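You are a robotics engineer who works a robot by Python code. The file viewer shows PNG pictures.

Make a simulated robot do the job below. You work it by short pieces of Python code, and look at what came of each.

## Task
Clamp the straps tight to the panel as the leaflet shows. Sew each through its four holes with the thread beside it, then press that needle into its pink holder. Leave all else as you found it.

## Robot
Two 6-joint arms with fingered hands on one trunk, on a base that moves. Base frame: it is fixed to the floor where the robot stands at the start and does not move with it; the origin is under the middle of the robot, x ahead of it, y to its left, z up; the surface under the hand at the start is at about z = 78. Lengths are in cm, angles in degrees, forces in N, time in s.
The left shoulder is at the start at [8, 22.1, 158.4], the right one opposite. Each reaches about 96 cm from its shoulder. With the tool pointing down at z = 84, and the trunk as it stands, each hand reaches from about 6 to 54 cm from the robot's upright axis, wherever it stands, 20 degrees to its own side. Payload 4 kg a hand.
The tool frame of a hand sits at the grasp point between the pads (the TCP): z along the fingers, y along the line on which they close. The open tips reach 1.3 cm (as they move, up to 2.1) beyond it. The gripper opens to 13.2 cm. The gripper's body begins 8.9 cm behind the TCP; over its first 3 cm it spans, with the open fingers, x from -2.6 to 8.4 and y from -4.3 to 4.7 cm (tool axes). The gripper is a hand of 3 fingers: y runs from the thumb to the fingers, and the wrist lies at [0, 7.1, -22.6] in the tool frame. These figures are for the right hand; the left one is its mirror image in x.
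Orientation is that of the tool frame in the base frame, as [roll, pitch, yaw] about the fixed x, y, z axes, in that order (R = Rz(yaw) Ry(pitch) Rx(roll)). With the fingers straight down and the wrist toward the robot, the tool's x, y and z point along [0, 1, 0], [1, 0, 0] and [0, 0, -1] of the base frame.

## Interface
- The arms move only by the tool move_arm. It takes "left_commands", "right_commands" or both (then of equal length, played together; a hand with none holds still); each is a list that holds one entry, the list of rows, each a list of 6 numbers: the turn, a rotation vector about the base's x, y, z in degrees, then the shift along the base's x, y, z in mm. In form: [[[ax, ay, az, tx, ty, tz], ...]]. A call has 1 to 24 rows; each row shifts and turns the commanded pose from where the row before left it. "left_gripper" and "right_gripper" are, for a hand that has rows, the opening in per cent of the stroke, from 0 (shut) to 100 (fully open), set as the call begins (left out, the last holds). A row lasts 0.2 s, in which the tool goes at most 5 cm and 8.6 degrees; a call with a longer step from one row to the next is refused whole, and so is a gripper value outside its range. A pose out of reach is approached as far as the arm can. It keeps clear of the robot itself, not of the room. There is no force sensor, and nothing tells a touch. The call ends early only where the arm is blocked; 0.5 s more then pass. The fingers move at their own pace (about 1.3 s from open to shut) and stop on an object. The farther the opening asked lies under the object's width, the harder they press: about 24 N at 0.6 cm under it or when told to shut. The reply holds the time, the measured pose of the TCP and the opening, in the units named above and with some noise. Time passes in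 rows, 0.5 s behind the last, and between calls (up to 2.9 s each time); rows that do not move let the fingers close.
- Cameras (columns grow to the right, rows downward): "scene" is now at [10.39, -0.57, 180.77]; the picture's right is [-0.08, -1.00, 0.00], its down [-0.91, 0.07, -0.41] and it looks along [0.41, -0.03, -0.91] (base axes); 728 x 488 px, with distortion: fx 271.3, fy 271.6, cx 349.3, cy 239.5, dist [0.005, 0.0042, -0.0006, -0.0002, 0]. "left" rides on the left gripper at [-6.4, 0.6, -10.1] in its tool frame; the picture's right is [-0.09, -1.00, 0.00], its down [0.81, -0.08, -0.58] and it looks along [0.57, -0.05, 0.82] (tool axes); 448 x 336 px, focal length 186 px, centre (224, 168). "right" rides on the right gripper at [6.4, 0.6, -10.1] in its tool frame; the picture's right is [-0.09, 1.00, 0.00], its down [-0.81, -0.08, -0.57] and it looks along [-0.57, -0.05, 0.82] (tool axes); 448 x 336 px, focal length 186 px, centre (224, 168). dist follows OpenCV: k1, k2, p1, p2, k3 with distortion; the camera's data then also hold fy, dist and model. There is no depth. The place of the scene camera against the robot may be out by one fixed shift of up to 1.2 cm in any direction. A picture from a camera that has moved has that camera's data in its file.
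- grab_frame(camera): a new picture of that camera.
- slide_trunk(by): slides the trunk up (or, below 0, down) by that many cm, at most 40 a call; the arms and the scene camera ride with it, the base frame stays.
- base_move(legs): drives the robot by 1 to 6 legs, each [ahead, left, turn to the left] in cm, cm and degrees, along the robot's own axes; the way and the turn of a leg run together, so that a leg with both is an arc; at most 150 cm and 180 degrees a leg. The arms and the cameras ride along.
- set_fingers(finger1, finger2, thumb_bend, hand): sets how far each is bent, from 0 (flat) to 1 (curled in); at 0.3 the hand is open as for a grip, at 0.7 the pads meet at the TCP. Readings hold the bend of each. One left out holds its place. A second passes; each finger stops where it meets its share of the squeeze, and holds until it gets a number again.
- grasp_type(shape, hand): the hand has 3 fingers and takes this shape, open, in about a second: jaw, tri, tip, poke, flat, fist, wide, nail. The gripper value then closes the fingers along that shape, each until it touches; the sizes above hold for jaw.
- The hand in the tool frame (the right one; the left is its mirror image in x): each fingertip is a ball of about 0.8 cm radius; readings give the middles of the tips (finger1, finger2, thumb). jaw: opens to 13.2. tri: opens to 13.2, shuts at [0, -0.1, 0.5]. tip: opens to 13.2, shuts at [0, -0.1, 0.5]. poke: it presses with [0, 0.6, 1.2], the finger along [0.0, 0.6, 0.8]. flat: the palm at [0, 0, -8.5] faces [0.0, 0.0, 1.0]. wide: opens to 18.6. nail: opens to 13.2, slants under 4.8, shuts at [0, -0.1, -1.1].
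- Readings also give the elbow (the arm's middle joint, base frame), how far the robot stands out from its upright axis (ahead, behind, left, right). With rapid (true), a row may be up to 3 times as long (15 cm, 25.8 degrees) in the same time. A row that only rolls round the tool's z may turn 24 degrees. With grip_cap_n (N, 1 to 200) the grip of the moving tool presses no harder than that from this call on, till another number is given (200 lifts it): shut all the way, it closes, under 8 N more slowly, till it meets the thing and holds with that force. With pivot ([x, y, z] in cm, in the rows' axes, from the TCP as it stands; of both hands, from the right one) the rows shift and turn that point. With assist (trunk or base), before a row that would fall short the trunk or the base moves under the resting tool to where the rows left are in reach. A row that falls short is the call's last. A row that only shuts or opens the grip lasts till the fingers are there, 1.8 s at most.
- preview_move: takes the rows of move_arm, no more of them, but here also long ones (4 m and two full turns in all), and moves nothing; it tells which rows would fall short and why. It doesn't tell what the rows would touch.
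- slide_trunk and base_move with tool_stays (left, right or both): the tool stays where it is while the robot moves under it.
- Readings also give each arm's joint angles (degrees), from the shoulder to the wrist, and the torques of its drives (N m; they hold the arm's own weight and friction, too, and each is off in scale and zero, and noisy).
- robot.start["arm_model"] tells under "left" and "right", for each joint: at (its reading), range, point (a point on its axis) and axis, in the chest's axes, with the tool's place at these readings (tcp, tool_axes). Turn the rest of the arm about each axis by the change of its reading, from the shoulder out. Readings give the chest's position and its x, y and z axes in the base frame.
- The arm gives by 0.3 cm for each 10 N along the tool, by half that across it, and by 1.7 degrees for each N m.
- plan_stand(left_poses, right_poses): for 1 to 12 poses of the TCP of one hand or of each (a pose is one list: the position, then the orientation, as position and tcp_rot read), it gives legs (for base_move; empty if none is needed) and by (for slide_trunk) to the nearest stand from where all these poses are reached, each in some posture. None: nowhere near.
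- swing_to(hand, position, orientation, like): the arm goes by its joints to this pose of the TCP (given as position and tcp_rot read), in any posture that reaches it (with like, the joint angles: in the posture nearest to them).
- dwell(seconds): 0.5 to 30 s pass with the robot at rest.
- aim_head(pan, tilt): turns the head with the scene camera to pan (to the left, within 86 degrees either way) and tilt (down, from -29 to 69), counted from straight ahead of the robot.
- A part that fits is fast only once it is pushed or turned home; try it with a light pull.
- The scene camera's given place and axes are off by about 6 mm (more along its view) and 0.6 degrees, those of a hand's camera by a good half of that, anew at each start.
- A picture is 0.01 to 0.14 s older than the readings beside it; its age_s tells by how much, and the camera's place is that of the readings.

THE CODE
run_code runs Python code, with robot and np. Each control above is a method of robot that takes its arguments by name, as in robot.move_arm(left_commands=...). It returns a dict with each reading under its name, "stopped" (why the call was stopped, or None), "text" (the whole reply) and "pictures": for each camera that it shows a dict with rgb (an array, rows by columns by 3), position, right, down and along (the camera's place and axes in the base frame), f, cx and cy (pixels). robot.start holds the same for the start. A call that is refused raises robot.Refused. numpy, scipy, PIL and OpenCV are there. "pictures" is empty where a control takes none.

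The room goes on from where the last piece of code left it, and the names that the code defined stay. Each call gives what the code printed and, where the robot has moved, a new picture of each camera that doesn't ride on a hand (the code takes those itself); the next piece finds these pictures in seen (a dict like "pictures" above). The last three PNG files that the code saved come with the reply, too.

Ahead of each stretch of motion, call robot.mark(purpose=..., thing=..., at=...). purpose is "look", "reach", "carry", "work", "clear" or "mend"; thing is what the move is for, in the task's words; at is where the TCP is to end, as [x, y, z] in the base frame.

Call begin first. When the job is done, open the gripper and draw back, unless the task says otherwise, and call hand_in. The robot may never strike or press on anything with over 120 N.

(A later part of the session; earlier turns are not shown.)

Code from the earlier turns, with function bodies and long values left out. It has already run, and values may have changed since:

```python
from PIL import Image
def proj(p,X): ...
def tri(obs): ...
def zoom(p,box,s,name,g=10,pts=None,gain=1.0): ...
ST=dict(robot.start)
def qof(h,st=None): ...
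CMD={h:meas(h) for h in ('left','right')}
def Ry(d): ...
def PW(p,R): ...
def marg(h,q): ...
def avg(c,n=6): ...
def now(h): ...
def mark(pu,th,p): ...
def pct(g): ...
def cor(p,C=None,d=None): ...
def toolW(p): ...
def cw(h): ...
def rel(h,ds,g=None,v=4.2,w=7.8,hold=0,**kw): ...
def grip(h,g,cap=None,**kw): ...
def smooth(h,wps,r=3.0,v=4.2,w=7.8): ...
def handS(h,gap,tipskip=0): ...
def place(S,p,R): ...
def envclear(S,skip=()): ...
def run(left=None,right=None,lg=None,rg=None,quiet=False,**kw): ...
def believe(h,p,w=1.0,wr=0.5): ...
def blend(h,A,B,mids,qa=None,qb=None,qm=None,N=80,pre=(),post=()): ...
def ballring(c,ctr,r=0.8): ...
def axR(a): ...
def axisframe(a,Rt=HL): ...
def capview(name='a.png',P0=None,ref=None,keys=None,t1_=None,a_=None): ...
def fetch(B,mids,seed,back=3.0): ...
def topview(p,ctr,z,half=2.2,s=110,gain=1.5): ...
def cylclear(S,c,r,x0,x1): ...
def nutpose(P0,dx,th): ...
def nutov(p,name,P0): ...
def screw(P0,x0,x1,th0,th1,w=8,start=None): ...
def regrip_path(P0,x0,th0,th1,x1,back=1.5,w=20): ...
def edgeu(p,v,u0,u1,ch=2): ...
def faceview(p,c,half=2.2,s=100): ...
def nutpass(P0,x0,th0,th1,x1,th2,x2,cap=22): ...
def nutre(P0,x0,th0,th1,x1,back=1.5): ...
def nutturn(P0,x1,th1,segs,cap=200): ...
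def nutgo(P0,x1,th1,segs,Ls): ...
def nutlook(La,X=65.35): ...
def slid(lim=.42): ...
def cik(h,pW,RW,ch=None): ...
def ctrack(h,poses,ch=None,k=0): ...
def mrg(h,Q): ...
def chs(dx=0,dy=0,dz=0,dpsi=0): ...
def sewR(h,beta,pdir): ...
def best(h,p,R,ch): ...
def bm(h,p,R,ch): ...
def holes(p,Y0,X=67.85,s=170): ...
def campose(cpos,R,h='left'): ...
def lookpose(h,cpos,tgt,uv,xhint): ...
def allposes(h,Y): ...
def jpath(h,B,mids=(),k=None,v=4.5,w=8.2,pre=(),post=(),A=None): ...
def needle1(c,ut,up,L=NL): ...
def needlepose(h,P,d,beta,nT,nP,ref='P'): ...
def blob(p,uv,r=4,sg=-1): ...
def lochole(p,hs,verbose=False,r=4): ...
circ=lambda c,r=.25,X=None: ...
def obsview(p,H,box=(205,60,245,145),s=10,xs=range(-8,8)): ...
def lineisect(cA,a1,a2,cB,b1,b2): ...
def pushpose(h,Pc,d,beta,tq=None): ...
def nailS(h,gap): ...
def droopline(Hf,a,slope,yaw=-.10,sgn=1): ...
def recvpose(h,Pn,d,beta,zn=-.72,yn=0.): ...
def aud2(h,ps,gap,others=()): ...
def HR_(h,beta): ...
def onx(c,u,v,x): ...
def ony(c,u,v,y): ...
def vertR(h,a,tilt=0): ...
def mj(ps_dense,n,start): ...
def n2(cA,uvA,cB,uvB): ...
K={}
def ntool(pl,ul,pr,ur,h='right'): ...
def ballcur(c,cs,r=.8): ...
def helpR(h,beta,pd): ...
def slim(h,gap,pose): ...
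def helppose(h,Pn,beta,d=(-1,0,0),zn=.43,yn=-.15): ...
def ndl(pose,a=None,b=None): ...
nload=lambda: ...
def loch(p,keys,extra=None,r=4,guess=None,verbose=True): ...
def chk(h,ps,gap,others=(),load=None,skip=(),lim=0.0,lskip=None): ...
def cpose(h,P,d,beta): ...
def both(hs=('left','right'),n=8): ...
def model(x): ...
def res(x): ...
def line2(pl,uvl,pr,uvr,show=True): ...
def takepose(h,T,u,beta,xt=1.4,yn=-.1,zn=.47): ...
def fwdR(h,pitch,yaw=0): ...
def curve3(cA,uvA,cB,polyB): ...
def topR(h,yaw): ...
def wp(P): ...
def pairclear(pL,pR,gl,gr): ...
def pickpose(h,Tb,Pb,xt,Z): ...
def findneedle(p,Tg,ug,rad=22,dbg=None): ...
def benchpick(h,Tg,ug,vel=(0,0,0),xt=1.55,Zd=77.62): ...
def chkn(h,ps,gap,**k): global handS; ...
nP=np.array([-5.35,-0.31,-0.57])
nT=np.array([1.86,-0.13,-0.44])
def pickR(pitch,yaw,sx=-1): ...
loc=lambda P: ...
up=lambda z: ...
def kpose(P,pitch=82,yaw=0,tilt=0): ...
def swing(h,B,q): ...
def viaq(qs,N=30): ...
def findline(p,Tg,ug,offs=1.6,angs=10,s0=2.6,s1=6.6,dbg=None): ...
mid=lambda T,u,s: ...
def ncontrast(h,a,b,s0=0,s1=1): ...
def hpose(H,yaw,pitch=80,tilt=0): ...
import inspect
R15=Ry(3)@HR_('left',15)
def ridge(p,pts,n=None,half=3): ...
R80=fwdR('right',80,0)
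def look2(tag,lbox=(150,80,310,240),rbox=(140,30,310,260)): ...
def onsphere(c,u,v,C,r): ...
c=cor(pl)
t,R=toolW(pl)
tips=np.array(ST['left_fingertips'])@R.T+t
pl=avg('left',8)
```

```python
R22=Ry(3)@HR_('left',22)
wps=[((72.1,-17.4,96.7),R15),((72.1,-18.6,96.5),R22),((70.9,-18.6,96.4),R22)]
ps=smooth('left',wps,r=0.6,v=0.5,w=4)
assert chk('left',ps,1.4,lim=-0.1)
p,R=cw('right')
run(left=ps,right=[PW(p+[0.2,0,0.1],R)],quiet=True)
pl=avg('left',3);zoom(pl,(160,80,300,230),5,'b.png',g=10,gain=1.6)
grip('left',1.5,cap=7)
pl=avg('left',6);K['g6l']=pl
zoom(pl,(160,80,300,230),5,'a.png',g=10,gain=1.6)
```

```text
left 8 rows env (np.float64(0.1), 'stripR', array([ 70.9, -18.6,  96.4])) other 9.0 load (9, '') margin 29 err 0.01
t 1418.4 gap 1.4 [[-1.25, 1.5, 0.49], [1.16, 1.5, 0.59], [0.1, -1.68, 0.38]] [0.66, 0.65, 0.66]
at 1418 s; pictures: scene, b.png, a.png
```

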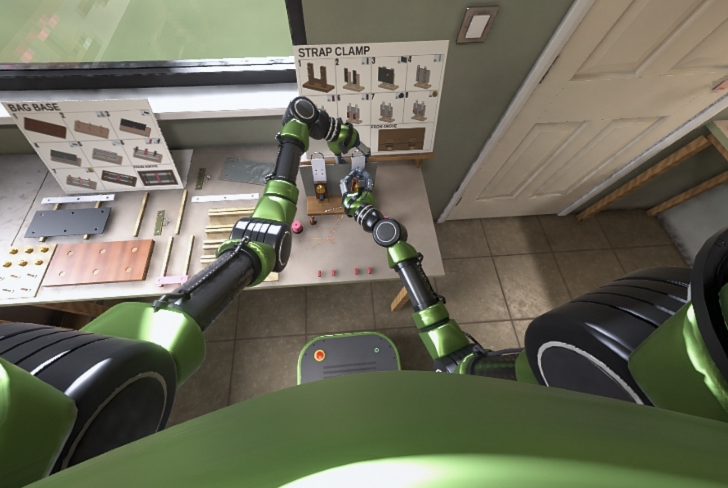

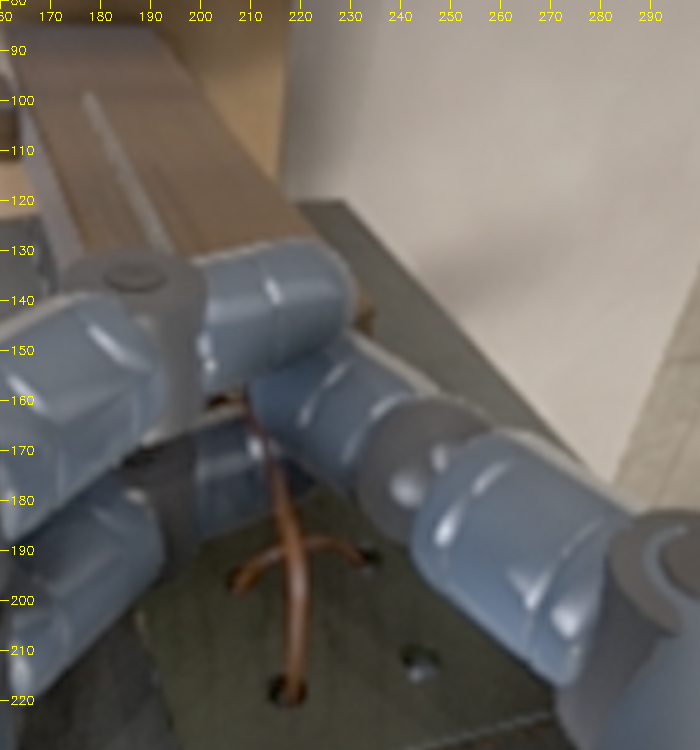

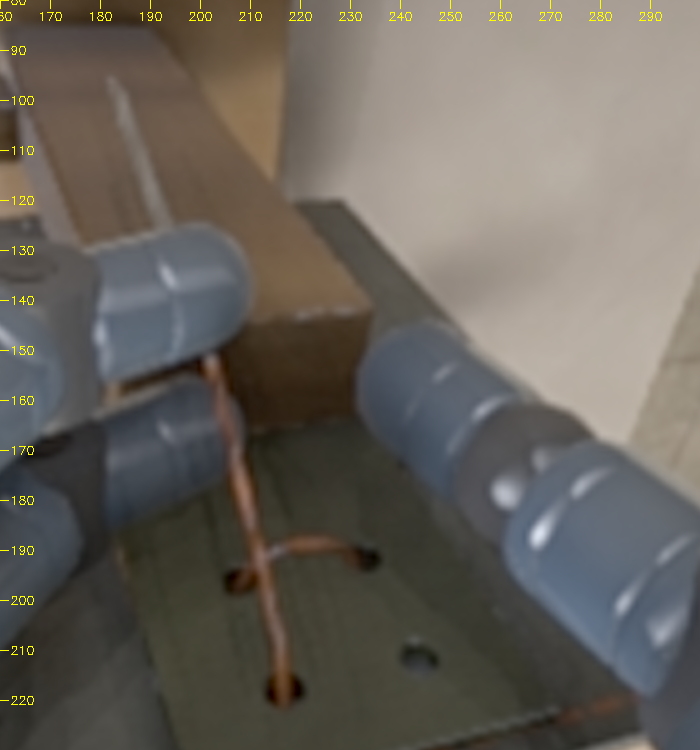

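```python
rel('left',[(-0.03,1.0,-0.1)],v=0.5,quiet=True)
pl=avg('left',6);K['g7l']=pl
zoom(pl,(160,80,300,230),6,'a.png',g=10,gain=1.6)
o=loch(pl,['bRb','bRd'],r=3);c=cor(pl);t,R=toolW(pl);print(t)
tips=np.array(ST['left_fingertips'])@R.T+t;print(tips)
```

```text
locate [ 0.04 -0.04 -0.04 -0.01 -0.    0.01] res px [-0.3 -0.2  0.5  0. ]
[ 70.95 -17.49  96.3 ]
[[ 72.15 -16.28  95.23]
 [ 69.73 -16.31  95.26]
 [ 70.86 -19.19  96.58]]
at 1423 s; pictures: scene, a.png
```

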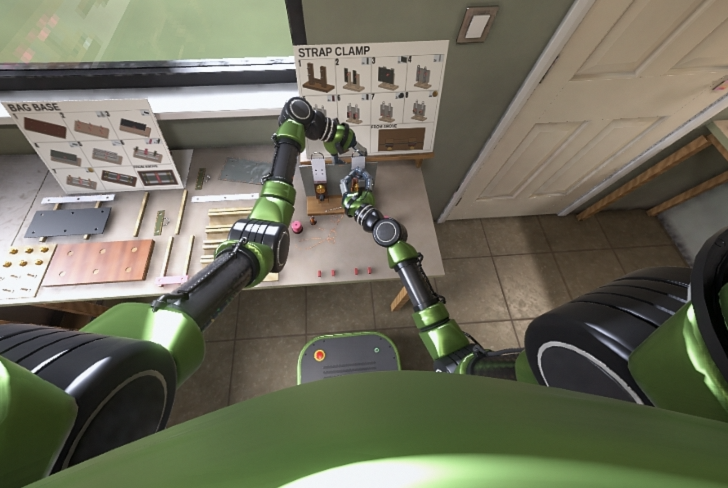

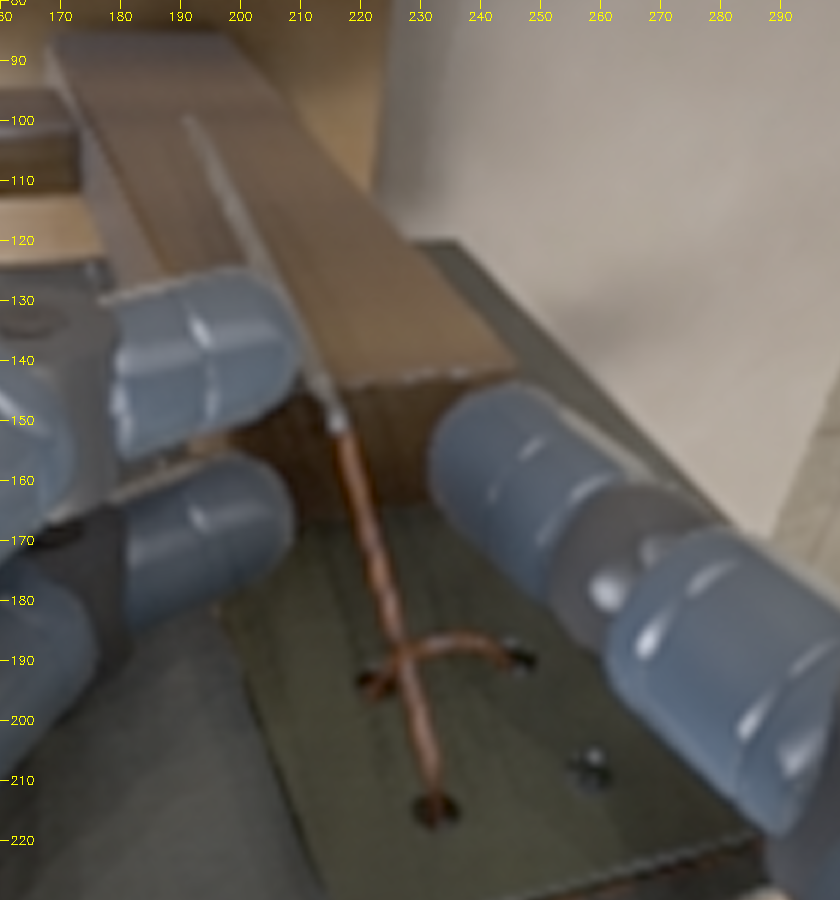

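```python
rel('left',[(-0.1,0.22,0.0)],v=0.4,quiet=True)
pl=avg('left',3);zoom(pl,(160,80,300,230),5,'b.png',g=10,gain=1.6)
grip('left',0,cap=7)
r=run(left=[CMD['left']]*2,quiet=True);print(ST['left_finger_gap'],ST['left_fingertips'])
pl=avg('left',6);K['g8l']=pl
zoom(pl,(160,80,300,230),5,'a.png',g=10,gain=1.7)
```

```text
t 1427.7 gap 0.0 [[-1.2, 0.32, 0.65], [1.23, 0.31, 0.69], [-0.01, -0.52, 0.44]] [0.71, 0.71, 0.7]
0.0 [[-1.2, 0.18, 0.57], [1.24, 0.24, 0.57], [0.05, -0.4, 0.49]]
at 1428 s; pictures: scene, b.png, a.png
```

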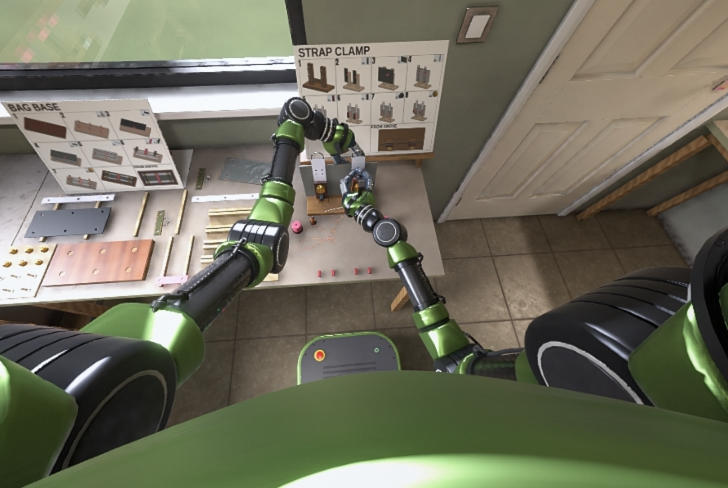

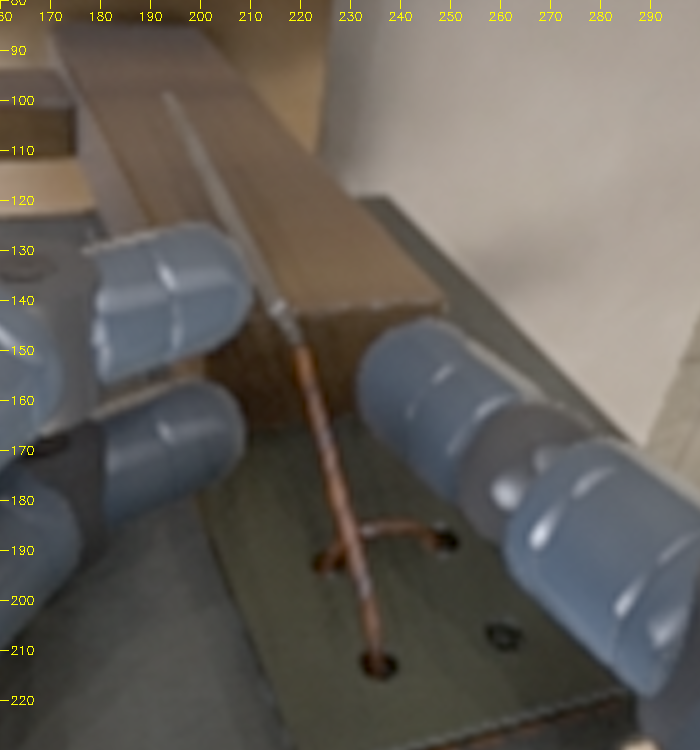

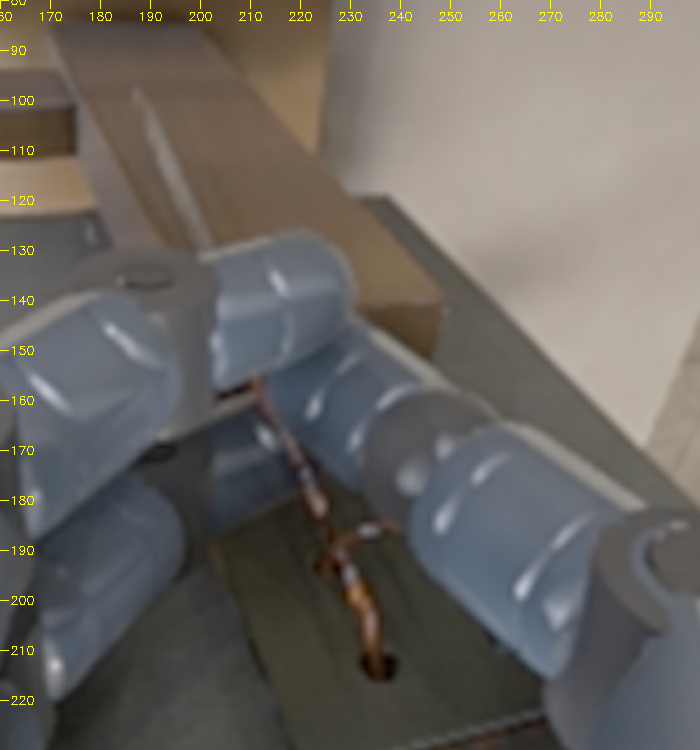

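```python
mark('work','right thread: draw it through hole a',(72.5,-18.5,101))
pR=smooth('right',[((64.5,-16.6,98.0),R80),((62.3,-17.0,96.5),R80)],r=1,v=0.8)
assert chk('right',pR,2.5,lim=0.05)
run(right=[CMD['right']]*2+pR,rg=pct(2.5),quiet=True)
pl,pr=look2('g9');Image.open('a.png').save('b.png')
pL=smooth('left',[((72.3,-17.5,96.9),R22),((74.2,-18.0,99.2),R22),((74.6,-19.0,102.0),R22)],r=1,v=0.8)
assert chk('left',pL,0,lim=0.0)
run(left=pL)
pl,pr=look2('g10',lbox=(130,70,310,250))
```

```text
right 7 rows env (np.float64(0.33), 'strapR', array([ 66. , -17.4,  98.7])) other 9.0 load (9, '') margin 42 err 0.01
left 11 rows env (np.float64(0.16), 'stripR', array([ 70.9, -17.4,  96.4])) other 9.0 load (9, '') margin 30 err 0.01
t 1435.8
left W [ 74.6  -18.98 101.97] err [ 0.    0.02 -0.03] rot err [ 0.16 -0.02  0.09] gap 0.0 q [-13.1  46.   55.1  60.3 -85.8 108.1]
at 1436 s; pictures: scene, b.png, a.png
```

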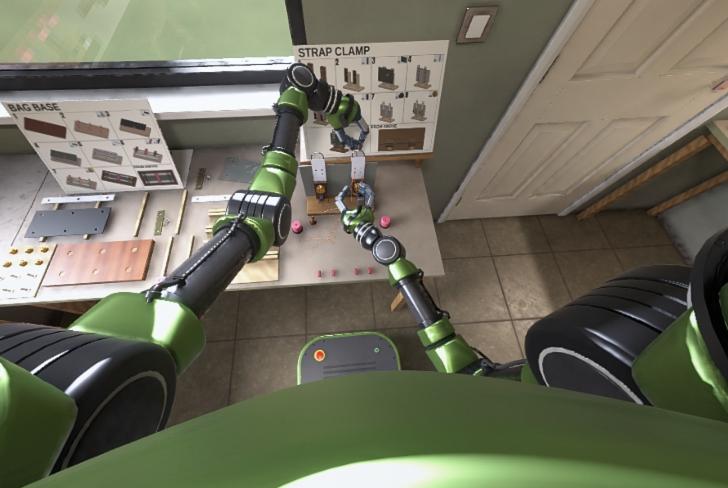

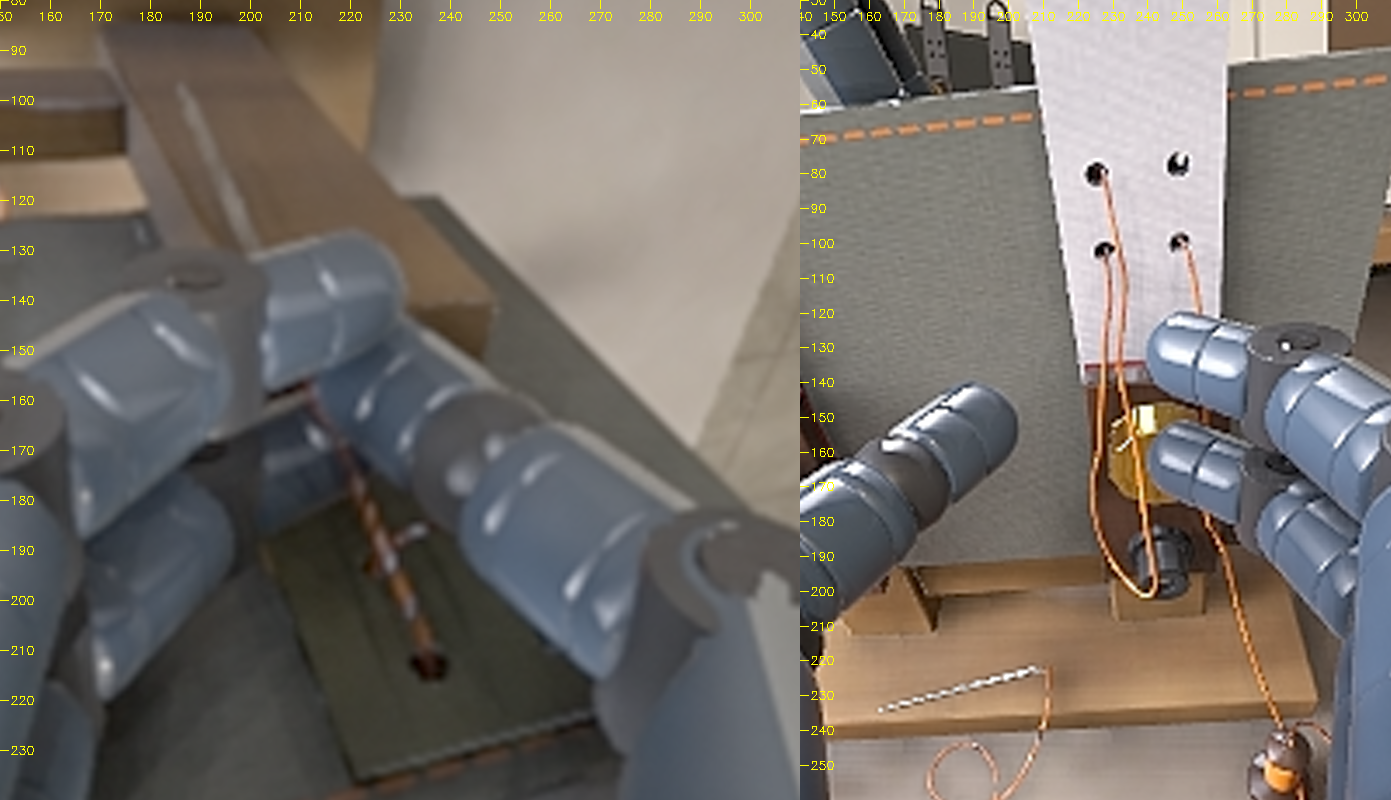

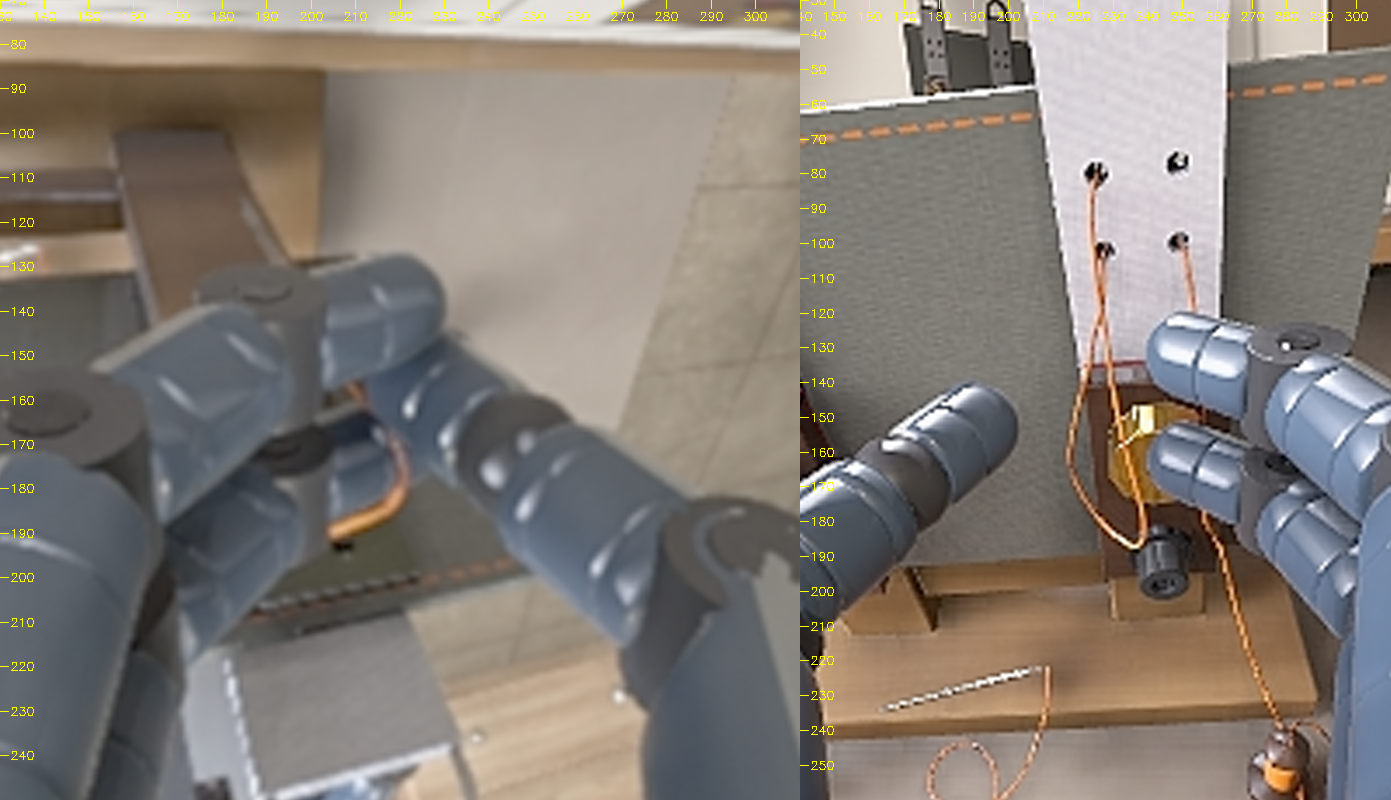

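```python
pL=smooth('left',[((74.2,-22.5,108),R22),((73.0,-26.0,112.5),R22)],r=2,v=1.5)
assert chk('left',pL,0,lim=0.3)
run(left=pL)
pl,pr=look2('g11',lbox=(110,50,330,270))
ps_=avg('scene',8);zoom(ps_,(335,110,415,200),10,'c.png',g=10,gain=1.1)
```

```text
left 10 rows env (np.float64(3.9), 'stripR', array([ 74.6, -19.2, 102.3])) other 9.0 load (9, '') margin 28 err 0.00
t 1441.1
left W [ 73.1  -25.93 112.46] err [ 0.1   0.07 -0.04] rot err [0.18 0.04 0.05] gap 0.0 q [-19.5  51.   63.6  57.4 -87.5 122.8]
at 1442 s; pictures: scene, a.png, c.png
```

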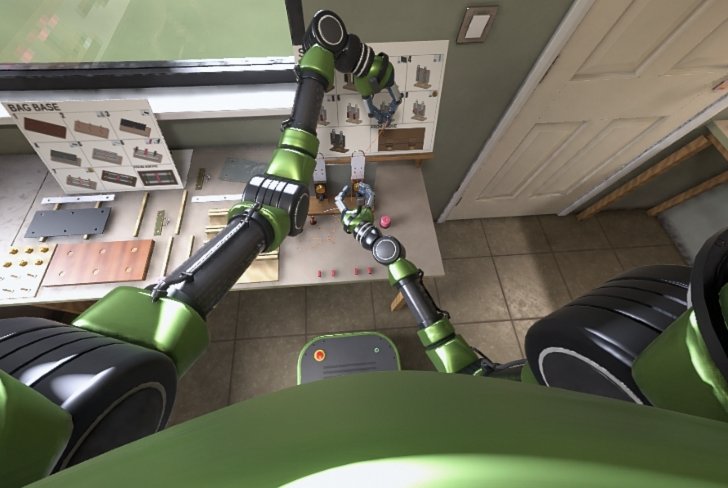

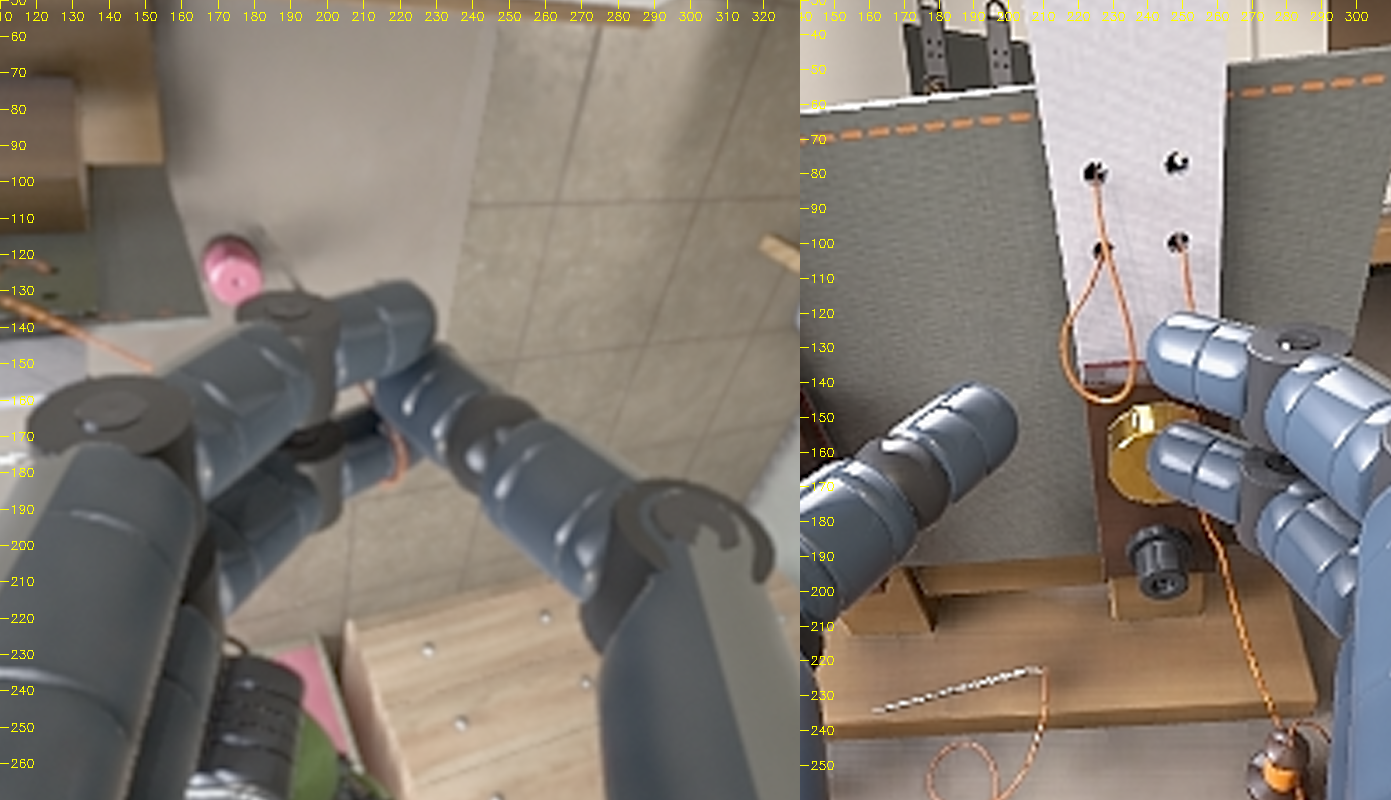

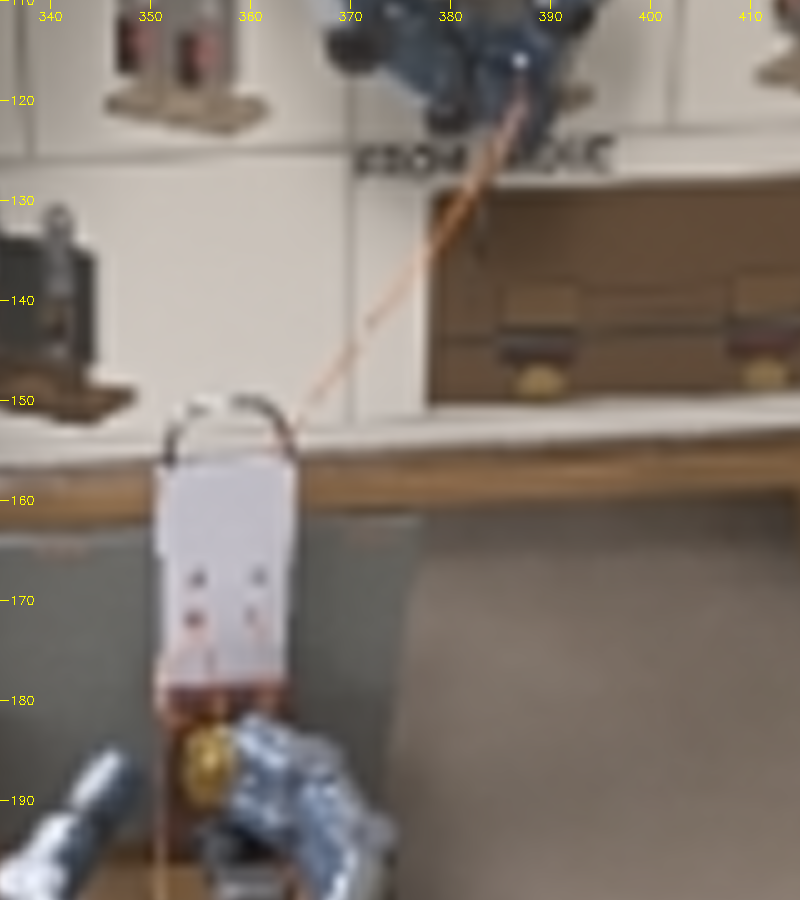

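```python
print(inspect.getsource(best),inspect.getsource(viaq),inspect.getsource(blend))
for P in [(72,-33,121),(72,-35,119),(72,-37,117),(72,-31,122.5)]:
    P=np.array(P,float);q=min(cik('left',P,R22),key=lambda q:np.abs(q-qof('left')).sum());print(P,'d',np.linalg.norm(P-[69.3,-17.6,99.2]).round(1),'left',q.round(0),round(marg('left',q)),envclear(place(handS('left',0),P,R22)))
    for a in (40,50,60):
        Q=P+[-0.6,0.2,-3.3];R=vertR('right',a);s=[(q.round(0),round(marg('right',q))) for q in cik('right',Q,R) if marg('right',q)>0];print('   ',a,s,envclear(place(handS('right',2),Q,R)))
print(qof('right'))
```

```text
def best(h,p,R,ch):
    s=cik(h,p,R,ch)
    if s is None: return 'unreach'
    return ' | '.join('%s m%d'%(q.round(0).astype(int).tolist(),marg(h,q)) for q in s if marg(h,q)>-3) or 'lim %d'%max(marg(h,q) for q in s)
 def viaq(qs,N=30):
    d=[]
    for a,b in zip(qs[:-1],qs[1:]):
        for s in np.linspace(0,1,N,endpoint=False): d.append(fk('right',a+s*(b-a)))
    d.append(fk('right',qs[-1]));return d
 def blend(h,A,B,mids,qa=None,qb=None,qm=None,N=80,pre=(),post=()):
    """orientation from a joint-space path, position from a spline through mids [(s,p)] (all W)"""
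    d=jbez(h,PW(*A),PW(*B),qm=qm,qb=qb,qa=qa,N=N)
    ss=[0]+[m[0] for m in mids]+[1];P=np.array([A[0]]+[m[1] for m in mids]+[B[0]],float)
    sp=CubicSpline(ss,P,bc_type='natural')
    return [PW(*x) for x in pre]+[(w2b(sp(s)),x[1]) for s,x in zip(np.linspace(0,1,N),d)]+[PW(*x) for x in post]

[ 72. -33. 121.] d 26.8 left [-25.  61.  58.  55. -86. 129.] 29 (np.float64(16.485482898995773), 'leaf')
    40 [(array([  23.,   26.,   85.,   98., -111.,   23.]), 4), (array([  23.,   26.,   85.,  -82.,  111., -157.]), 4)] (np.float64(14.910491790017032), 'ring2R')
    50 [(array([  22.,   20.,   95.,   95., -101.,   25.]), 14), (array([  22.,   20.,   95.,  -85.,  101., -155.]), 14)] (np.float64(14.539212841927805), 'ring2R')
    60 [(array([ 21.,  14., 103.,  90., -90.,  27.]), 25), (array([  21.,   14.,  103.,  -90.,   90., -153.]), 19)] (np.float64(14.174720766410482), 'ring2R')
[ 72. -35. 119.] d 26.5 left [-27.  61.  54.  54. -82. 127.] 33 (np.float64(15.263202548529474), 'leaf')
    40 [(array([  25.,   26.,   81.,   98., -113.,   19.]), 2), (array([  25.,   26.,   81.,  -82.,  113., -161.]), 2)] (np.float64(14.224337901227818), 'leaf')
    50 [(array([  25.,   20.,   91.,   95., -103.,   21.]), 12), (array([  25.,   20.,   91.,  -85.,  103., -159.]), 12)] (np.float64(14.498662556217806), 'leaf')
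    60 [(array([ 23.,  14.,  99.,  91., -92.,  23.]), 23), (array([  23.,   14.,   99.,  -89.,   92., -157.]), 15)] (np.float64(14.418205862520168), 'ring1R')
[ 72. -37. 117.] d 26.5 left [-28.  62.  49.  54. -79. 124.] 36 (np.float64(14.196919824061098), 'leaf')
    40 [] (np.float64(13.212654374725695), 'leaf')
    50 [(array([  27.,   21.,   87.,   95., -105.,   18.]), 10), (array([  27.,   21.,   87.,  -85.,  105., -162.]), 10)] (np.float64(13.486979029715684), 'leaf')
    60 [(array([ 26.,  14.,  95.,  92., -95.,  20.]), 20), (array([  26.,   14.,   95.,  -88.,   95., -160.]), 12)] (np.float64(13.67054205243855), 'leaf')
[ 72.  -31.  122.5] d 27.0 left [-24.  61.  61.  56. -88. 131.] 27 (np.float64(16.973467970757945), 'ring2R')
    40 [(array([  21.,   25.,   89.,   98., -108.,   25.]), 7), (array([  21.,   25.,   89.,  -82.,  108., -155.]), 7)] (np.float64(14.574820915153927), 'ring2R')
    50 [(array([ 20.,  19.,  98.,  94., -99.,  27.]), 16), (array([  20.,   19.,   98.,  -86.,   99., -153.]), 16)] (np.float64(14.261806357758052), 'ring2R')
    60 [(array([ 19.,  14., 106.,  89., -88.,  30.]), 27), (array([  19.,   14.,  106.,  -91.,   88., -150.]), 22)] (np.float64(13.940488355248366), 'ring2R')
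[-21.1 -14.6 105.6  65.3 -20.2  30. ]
at 1442 s; pictures: none, as the robot has not moved
```

```python
mark('work','right thread: pull the stitch tight',(72,-34.5,119.5))
pL=smooth('left',[((72,-34.5,119.5),R22)],v=1.4)
assert chk('left',pL,0,lim=0.3)
run(left=pL)
pl,pr=look2('g12',lbox=(110,50,330,270),rbox=(130,30,330,310))
ps_=avg('scene',8);zoom(ps_,(345,70,445,190),8,'c.png',g=10,gain=1.1)
```

```text
left 9 rows env (np.float64(6.86), 'ring2R', array([ 73. , -26.3, 112.7])) other 9.0 load (9, '') margin 28 err 0.01
t 1444.6
left W [ 71.99 -34.52 119.5 ] err [-0.01 -0.02  0.  ] rot err [0.24 0.03 0.07] gap 0.0 q [-26.8  60.1  57.6  53.8 -83.9 129. ]
at 1446 s; pictures: scene, a.png, c.png
```

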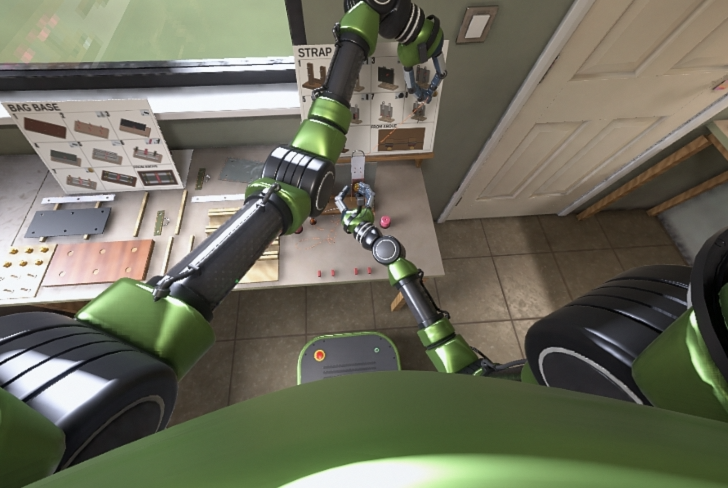

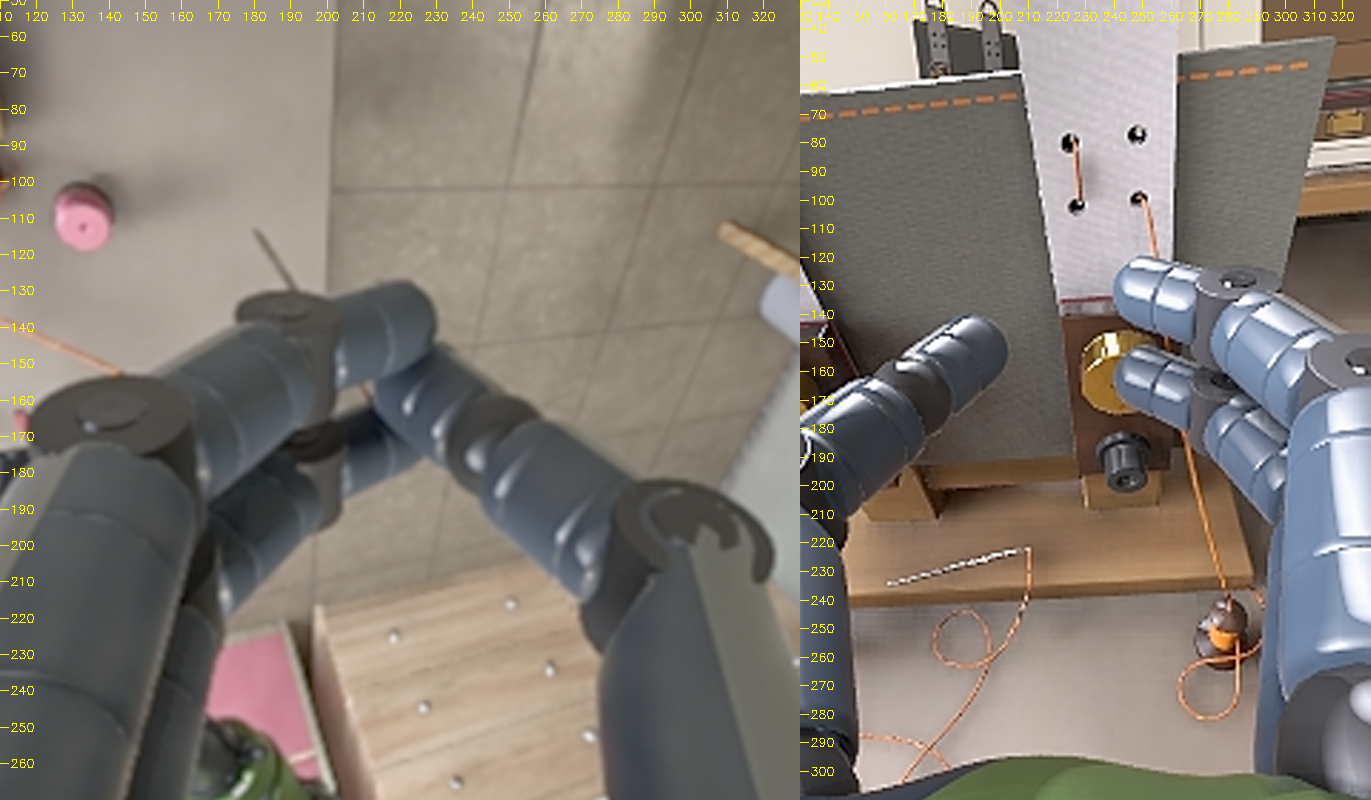

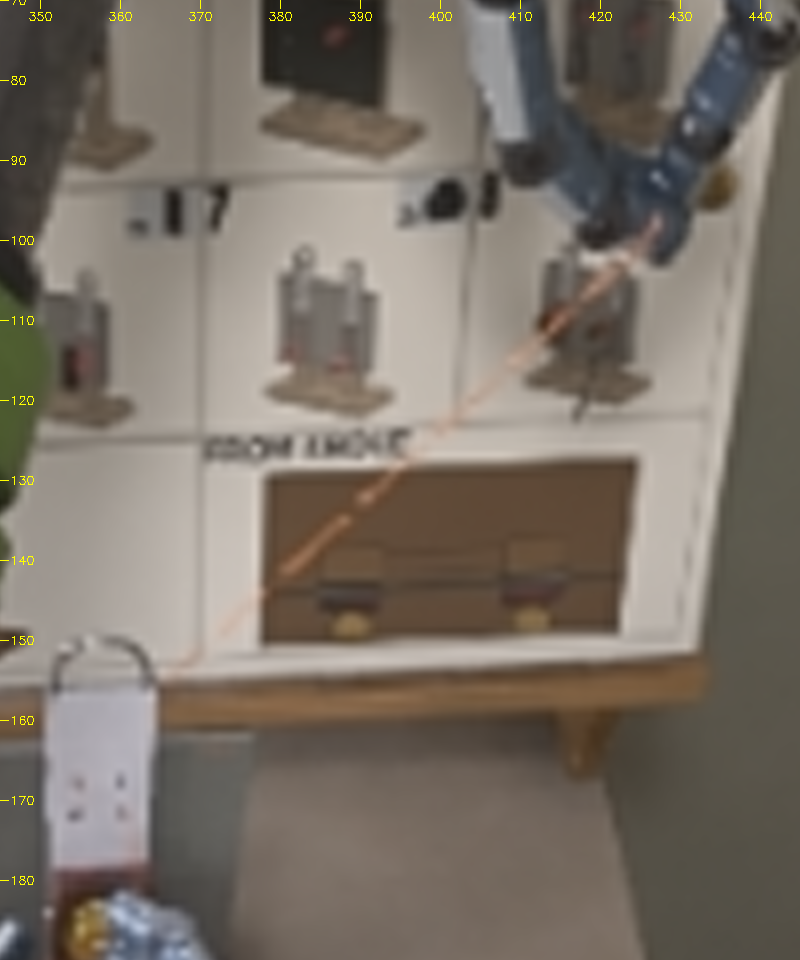

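```python
RV=vertR('right',52)
Ng=np.array([71.4,-34.4,116.3]);Pre=Ng-5.5*RV[:,2]+[0,0,-0.3]
ps=smooth('right',[((61,-24,102),fwdR('right',85,12)),((64,-35,113),RV),(Pre,RV)],r=4,v=3.8)
assert chk('right',ps,2.6);print(pairclear([CMD['left']],ps,0,2.6))
mark('reach','right needle (tail)',Ng)
run(right=ps,rg=pct(2.6),grip_cap_n=5)
pl,pr=look2('g13',lbox=(110,50,330,270),rbox=(120,40,340,260))
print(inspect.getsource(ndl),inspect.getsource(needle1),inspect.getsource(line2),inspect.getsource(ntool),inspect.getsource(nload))
```

```text
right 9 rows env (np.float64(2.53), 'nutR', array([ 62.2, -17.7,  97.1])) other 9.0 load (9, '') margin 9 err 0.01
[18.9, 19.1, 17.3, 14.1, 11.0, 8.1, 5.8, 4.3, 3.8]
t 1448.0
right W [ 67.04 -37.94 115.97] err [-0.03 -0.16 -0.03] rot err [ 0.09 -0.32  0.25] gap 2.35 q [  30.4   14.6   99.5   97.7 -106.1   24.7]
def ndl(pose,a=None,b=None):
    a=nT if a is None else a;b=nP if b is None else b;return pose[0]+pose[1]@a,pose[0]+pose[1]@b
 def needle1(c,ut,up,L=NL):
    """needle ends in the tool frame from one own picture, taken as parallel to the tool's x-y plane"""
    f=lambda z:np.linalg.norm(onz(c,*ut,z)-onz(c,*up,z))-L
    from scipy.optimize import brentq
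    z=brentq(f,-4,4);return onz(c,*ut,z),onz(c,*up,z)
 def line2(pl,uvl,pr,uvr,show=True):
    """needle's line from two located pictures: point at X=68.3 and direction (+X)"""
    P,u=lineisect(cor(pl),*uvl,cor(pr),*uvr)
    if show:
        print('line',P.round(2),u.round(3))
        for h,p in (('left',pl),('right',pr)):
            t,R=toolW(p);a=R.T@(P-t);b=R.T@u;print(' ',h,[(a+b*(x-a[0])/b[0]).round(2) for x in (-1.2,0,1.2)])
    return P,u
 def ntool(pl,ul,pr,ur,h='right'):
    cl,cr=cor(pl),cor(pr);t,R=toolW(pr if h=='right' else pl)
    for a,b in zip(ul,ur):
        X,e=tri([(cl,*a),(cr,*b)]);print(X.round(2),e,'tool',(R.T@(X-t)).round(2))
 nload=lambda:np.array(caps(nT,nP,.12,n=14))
at 1448 s; pictures: scene, a.png
```

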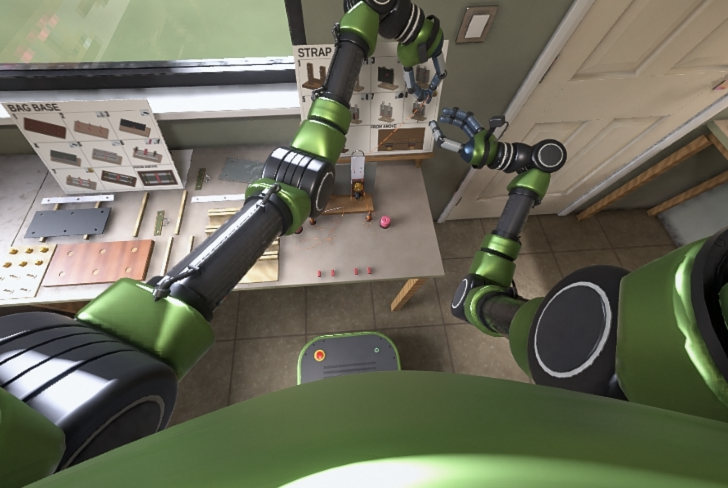

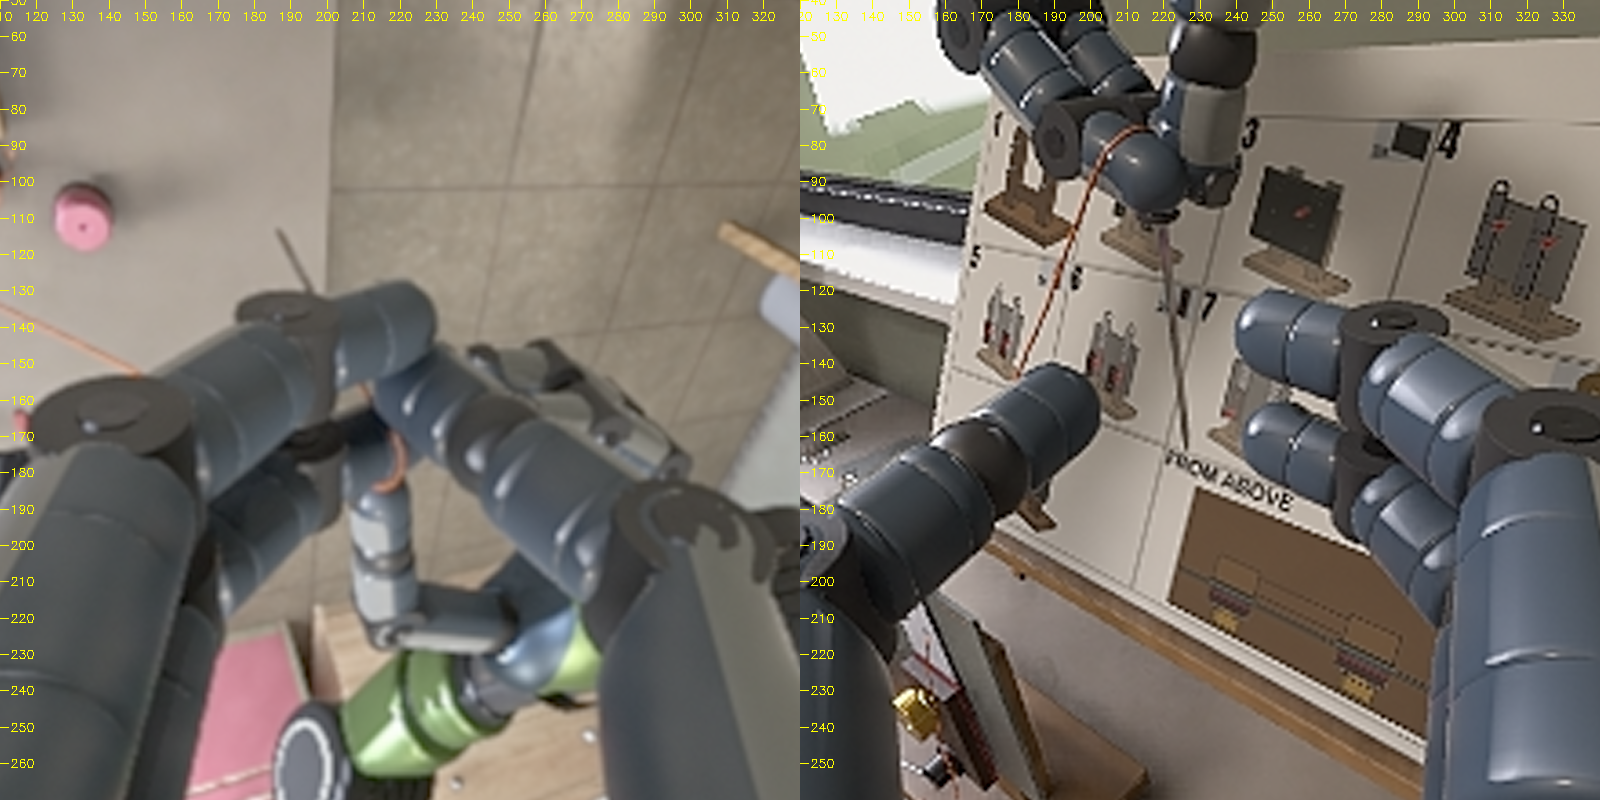

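```python
pl,pr=both(n=10);K['g14l'],K['g14r']=pl,pr
a=zoom(pl,(165,100,215,150),14,None,g=5,gain=1.3);b=zoom(pr,(200,85,250,175),7.78,None,g=5,gain=1.5);h=min(len(a),len(b))
Image.fromarray(np.hstack([a[:h],b[:h]])).save('a.png')
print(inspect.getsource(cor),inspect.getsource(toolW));print(nT,nP)
print(now('left')[0]+np.array(ST['left_fingertips'])@now('left')[1].T)
```

```text
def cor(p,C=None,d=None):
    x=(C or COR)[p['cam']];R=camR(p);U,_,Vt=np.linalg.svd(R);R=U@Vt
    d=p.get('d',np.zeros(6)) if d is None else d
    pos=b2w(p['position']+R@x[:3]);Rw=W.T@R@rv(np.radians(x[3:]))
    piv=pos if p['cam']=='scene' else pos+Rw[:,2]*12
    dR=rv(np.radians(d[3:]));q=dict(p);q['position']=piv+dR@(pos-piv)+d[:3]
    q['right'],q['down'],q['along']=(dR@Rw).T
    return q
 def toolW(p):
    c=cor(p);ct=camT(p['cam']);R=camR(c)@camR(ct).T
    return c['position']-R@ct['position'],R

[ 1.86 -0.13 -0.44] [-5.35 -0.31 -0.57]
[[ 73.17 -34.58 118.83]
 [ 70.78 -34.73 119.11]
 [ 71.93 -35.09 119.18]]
at 1452 s; pictures: a.png
```

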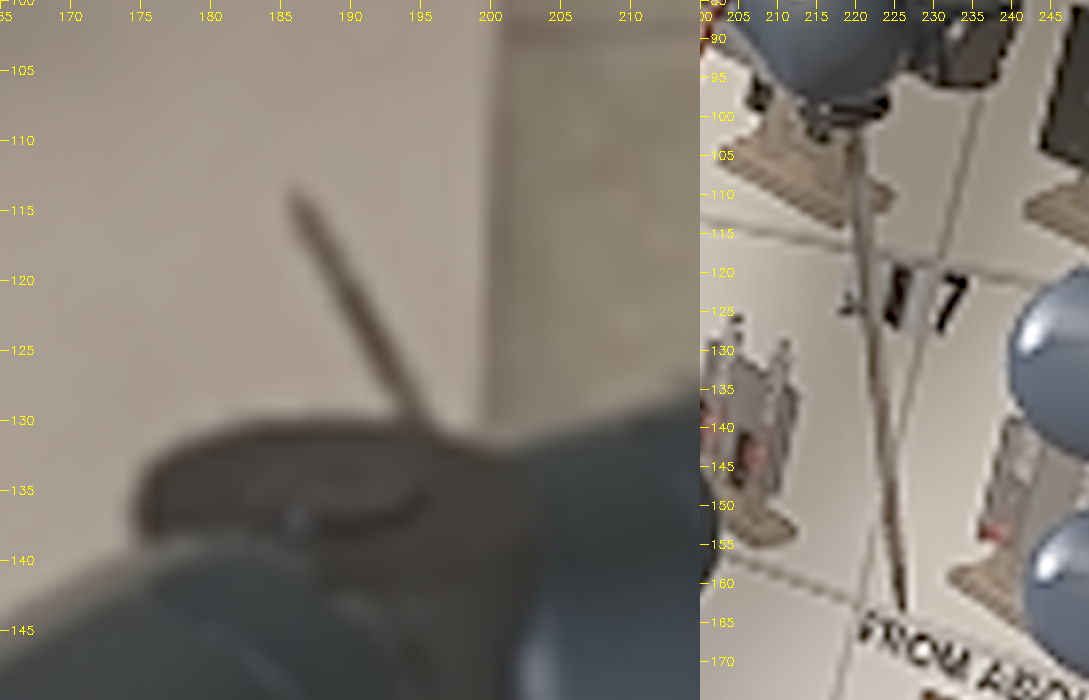

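```python
cl,cr=cor(pl),cor(pr)
Pp,e=tri([(cl,185.8,113.2),(cr,226.2,163.7)]);print(Pp,e)
P0,u=lineisect(cl,(185.8,113.2),(195.3,130),cr,(226.2,163.7),(219.8,103));u=u*np.sign(u[2]);print(P0,u)
T=Pp+7.25*u;print(T,proj(cr,T),proj(cl,T))
t,R=toolW(pr);print('tool',R.T@(T-t),R.T@(Pp-t))
tl,Rl=toolW(pl);tipsL=tl+np.array(ST['left_fingertips'])@Rl.T;print(tipsL,proj(cr,tipsL))
```

```text
[ 71.7  -34.19 111.15] [[0.0, -0.0], [-0.0, -0.0]]
[ 68.3  -36.62 252.74] [-0.02 -0.02  1.  ]
[ 71.52 -34.31 118.4 ] [218.82  94.17] [210.28 156.37]
tool [ 2.43 -0.06  5.76] [-4.82 -0.07  5.94]
[[ 73.17 -34.58 118.83]
 [ 70.78 -34.73 119.11]
 [ 71.93 -35.09 119.18]] [[232.54  84.6 ]
 [215.85  87.68]
 [228.34  83.65]]
at 1452 s; pictures: none, as the robot has not moved
```

```python
believe('right',pr)
p,R=cw('right')
N=Pp+u*(116.3-Pp[2])/u[2]
G=N-R@np.array([0,-0.15,0.43])
ps=smooth('right',[(G-1.5*R[:,2]+[0,0,-0.3],R),(G+[0,0,-0.1],R)],r=0.7,v=1.3)
run(right=ps,rg=pct(1.6))
pl,pr=look2('g15',lbox=(150,90,290,230),rbox=(170,80,280,230))
```

```text
t 1456.3
right W [ 71.2  -34.62 116.2 ] err [-0.12  0.04 -0.  ] rot err [ 0.06 -0.12  0.23] gap 1.49 q [  24.5   18.1   95.    94.9 -100.8   23. ]
at 1456 s; pictures: scene, a.png
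```

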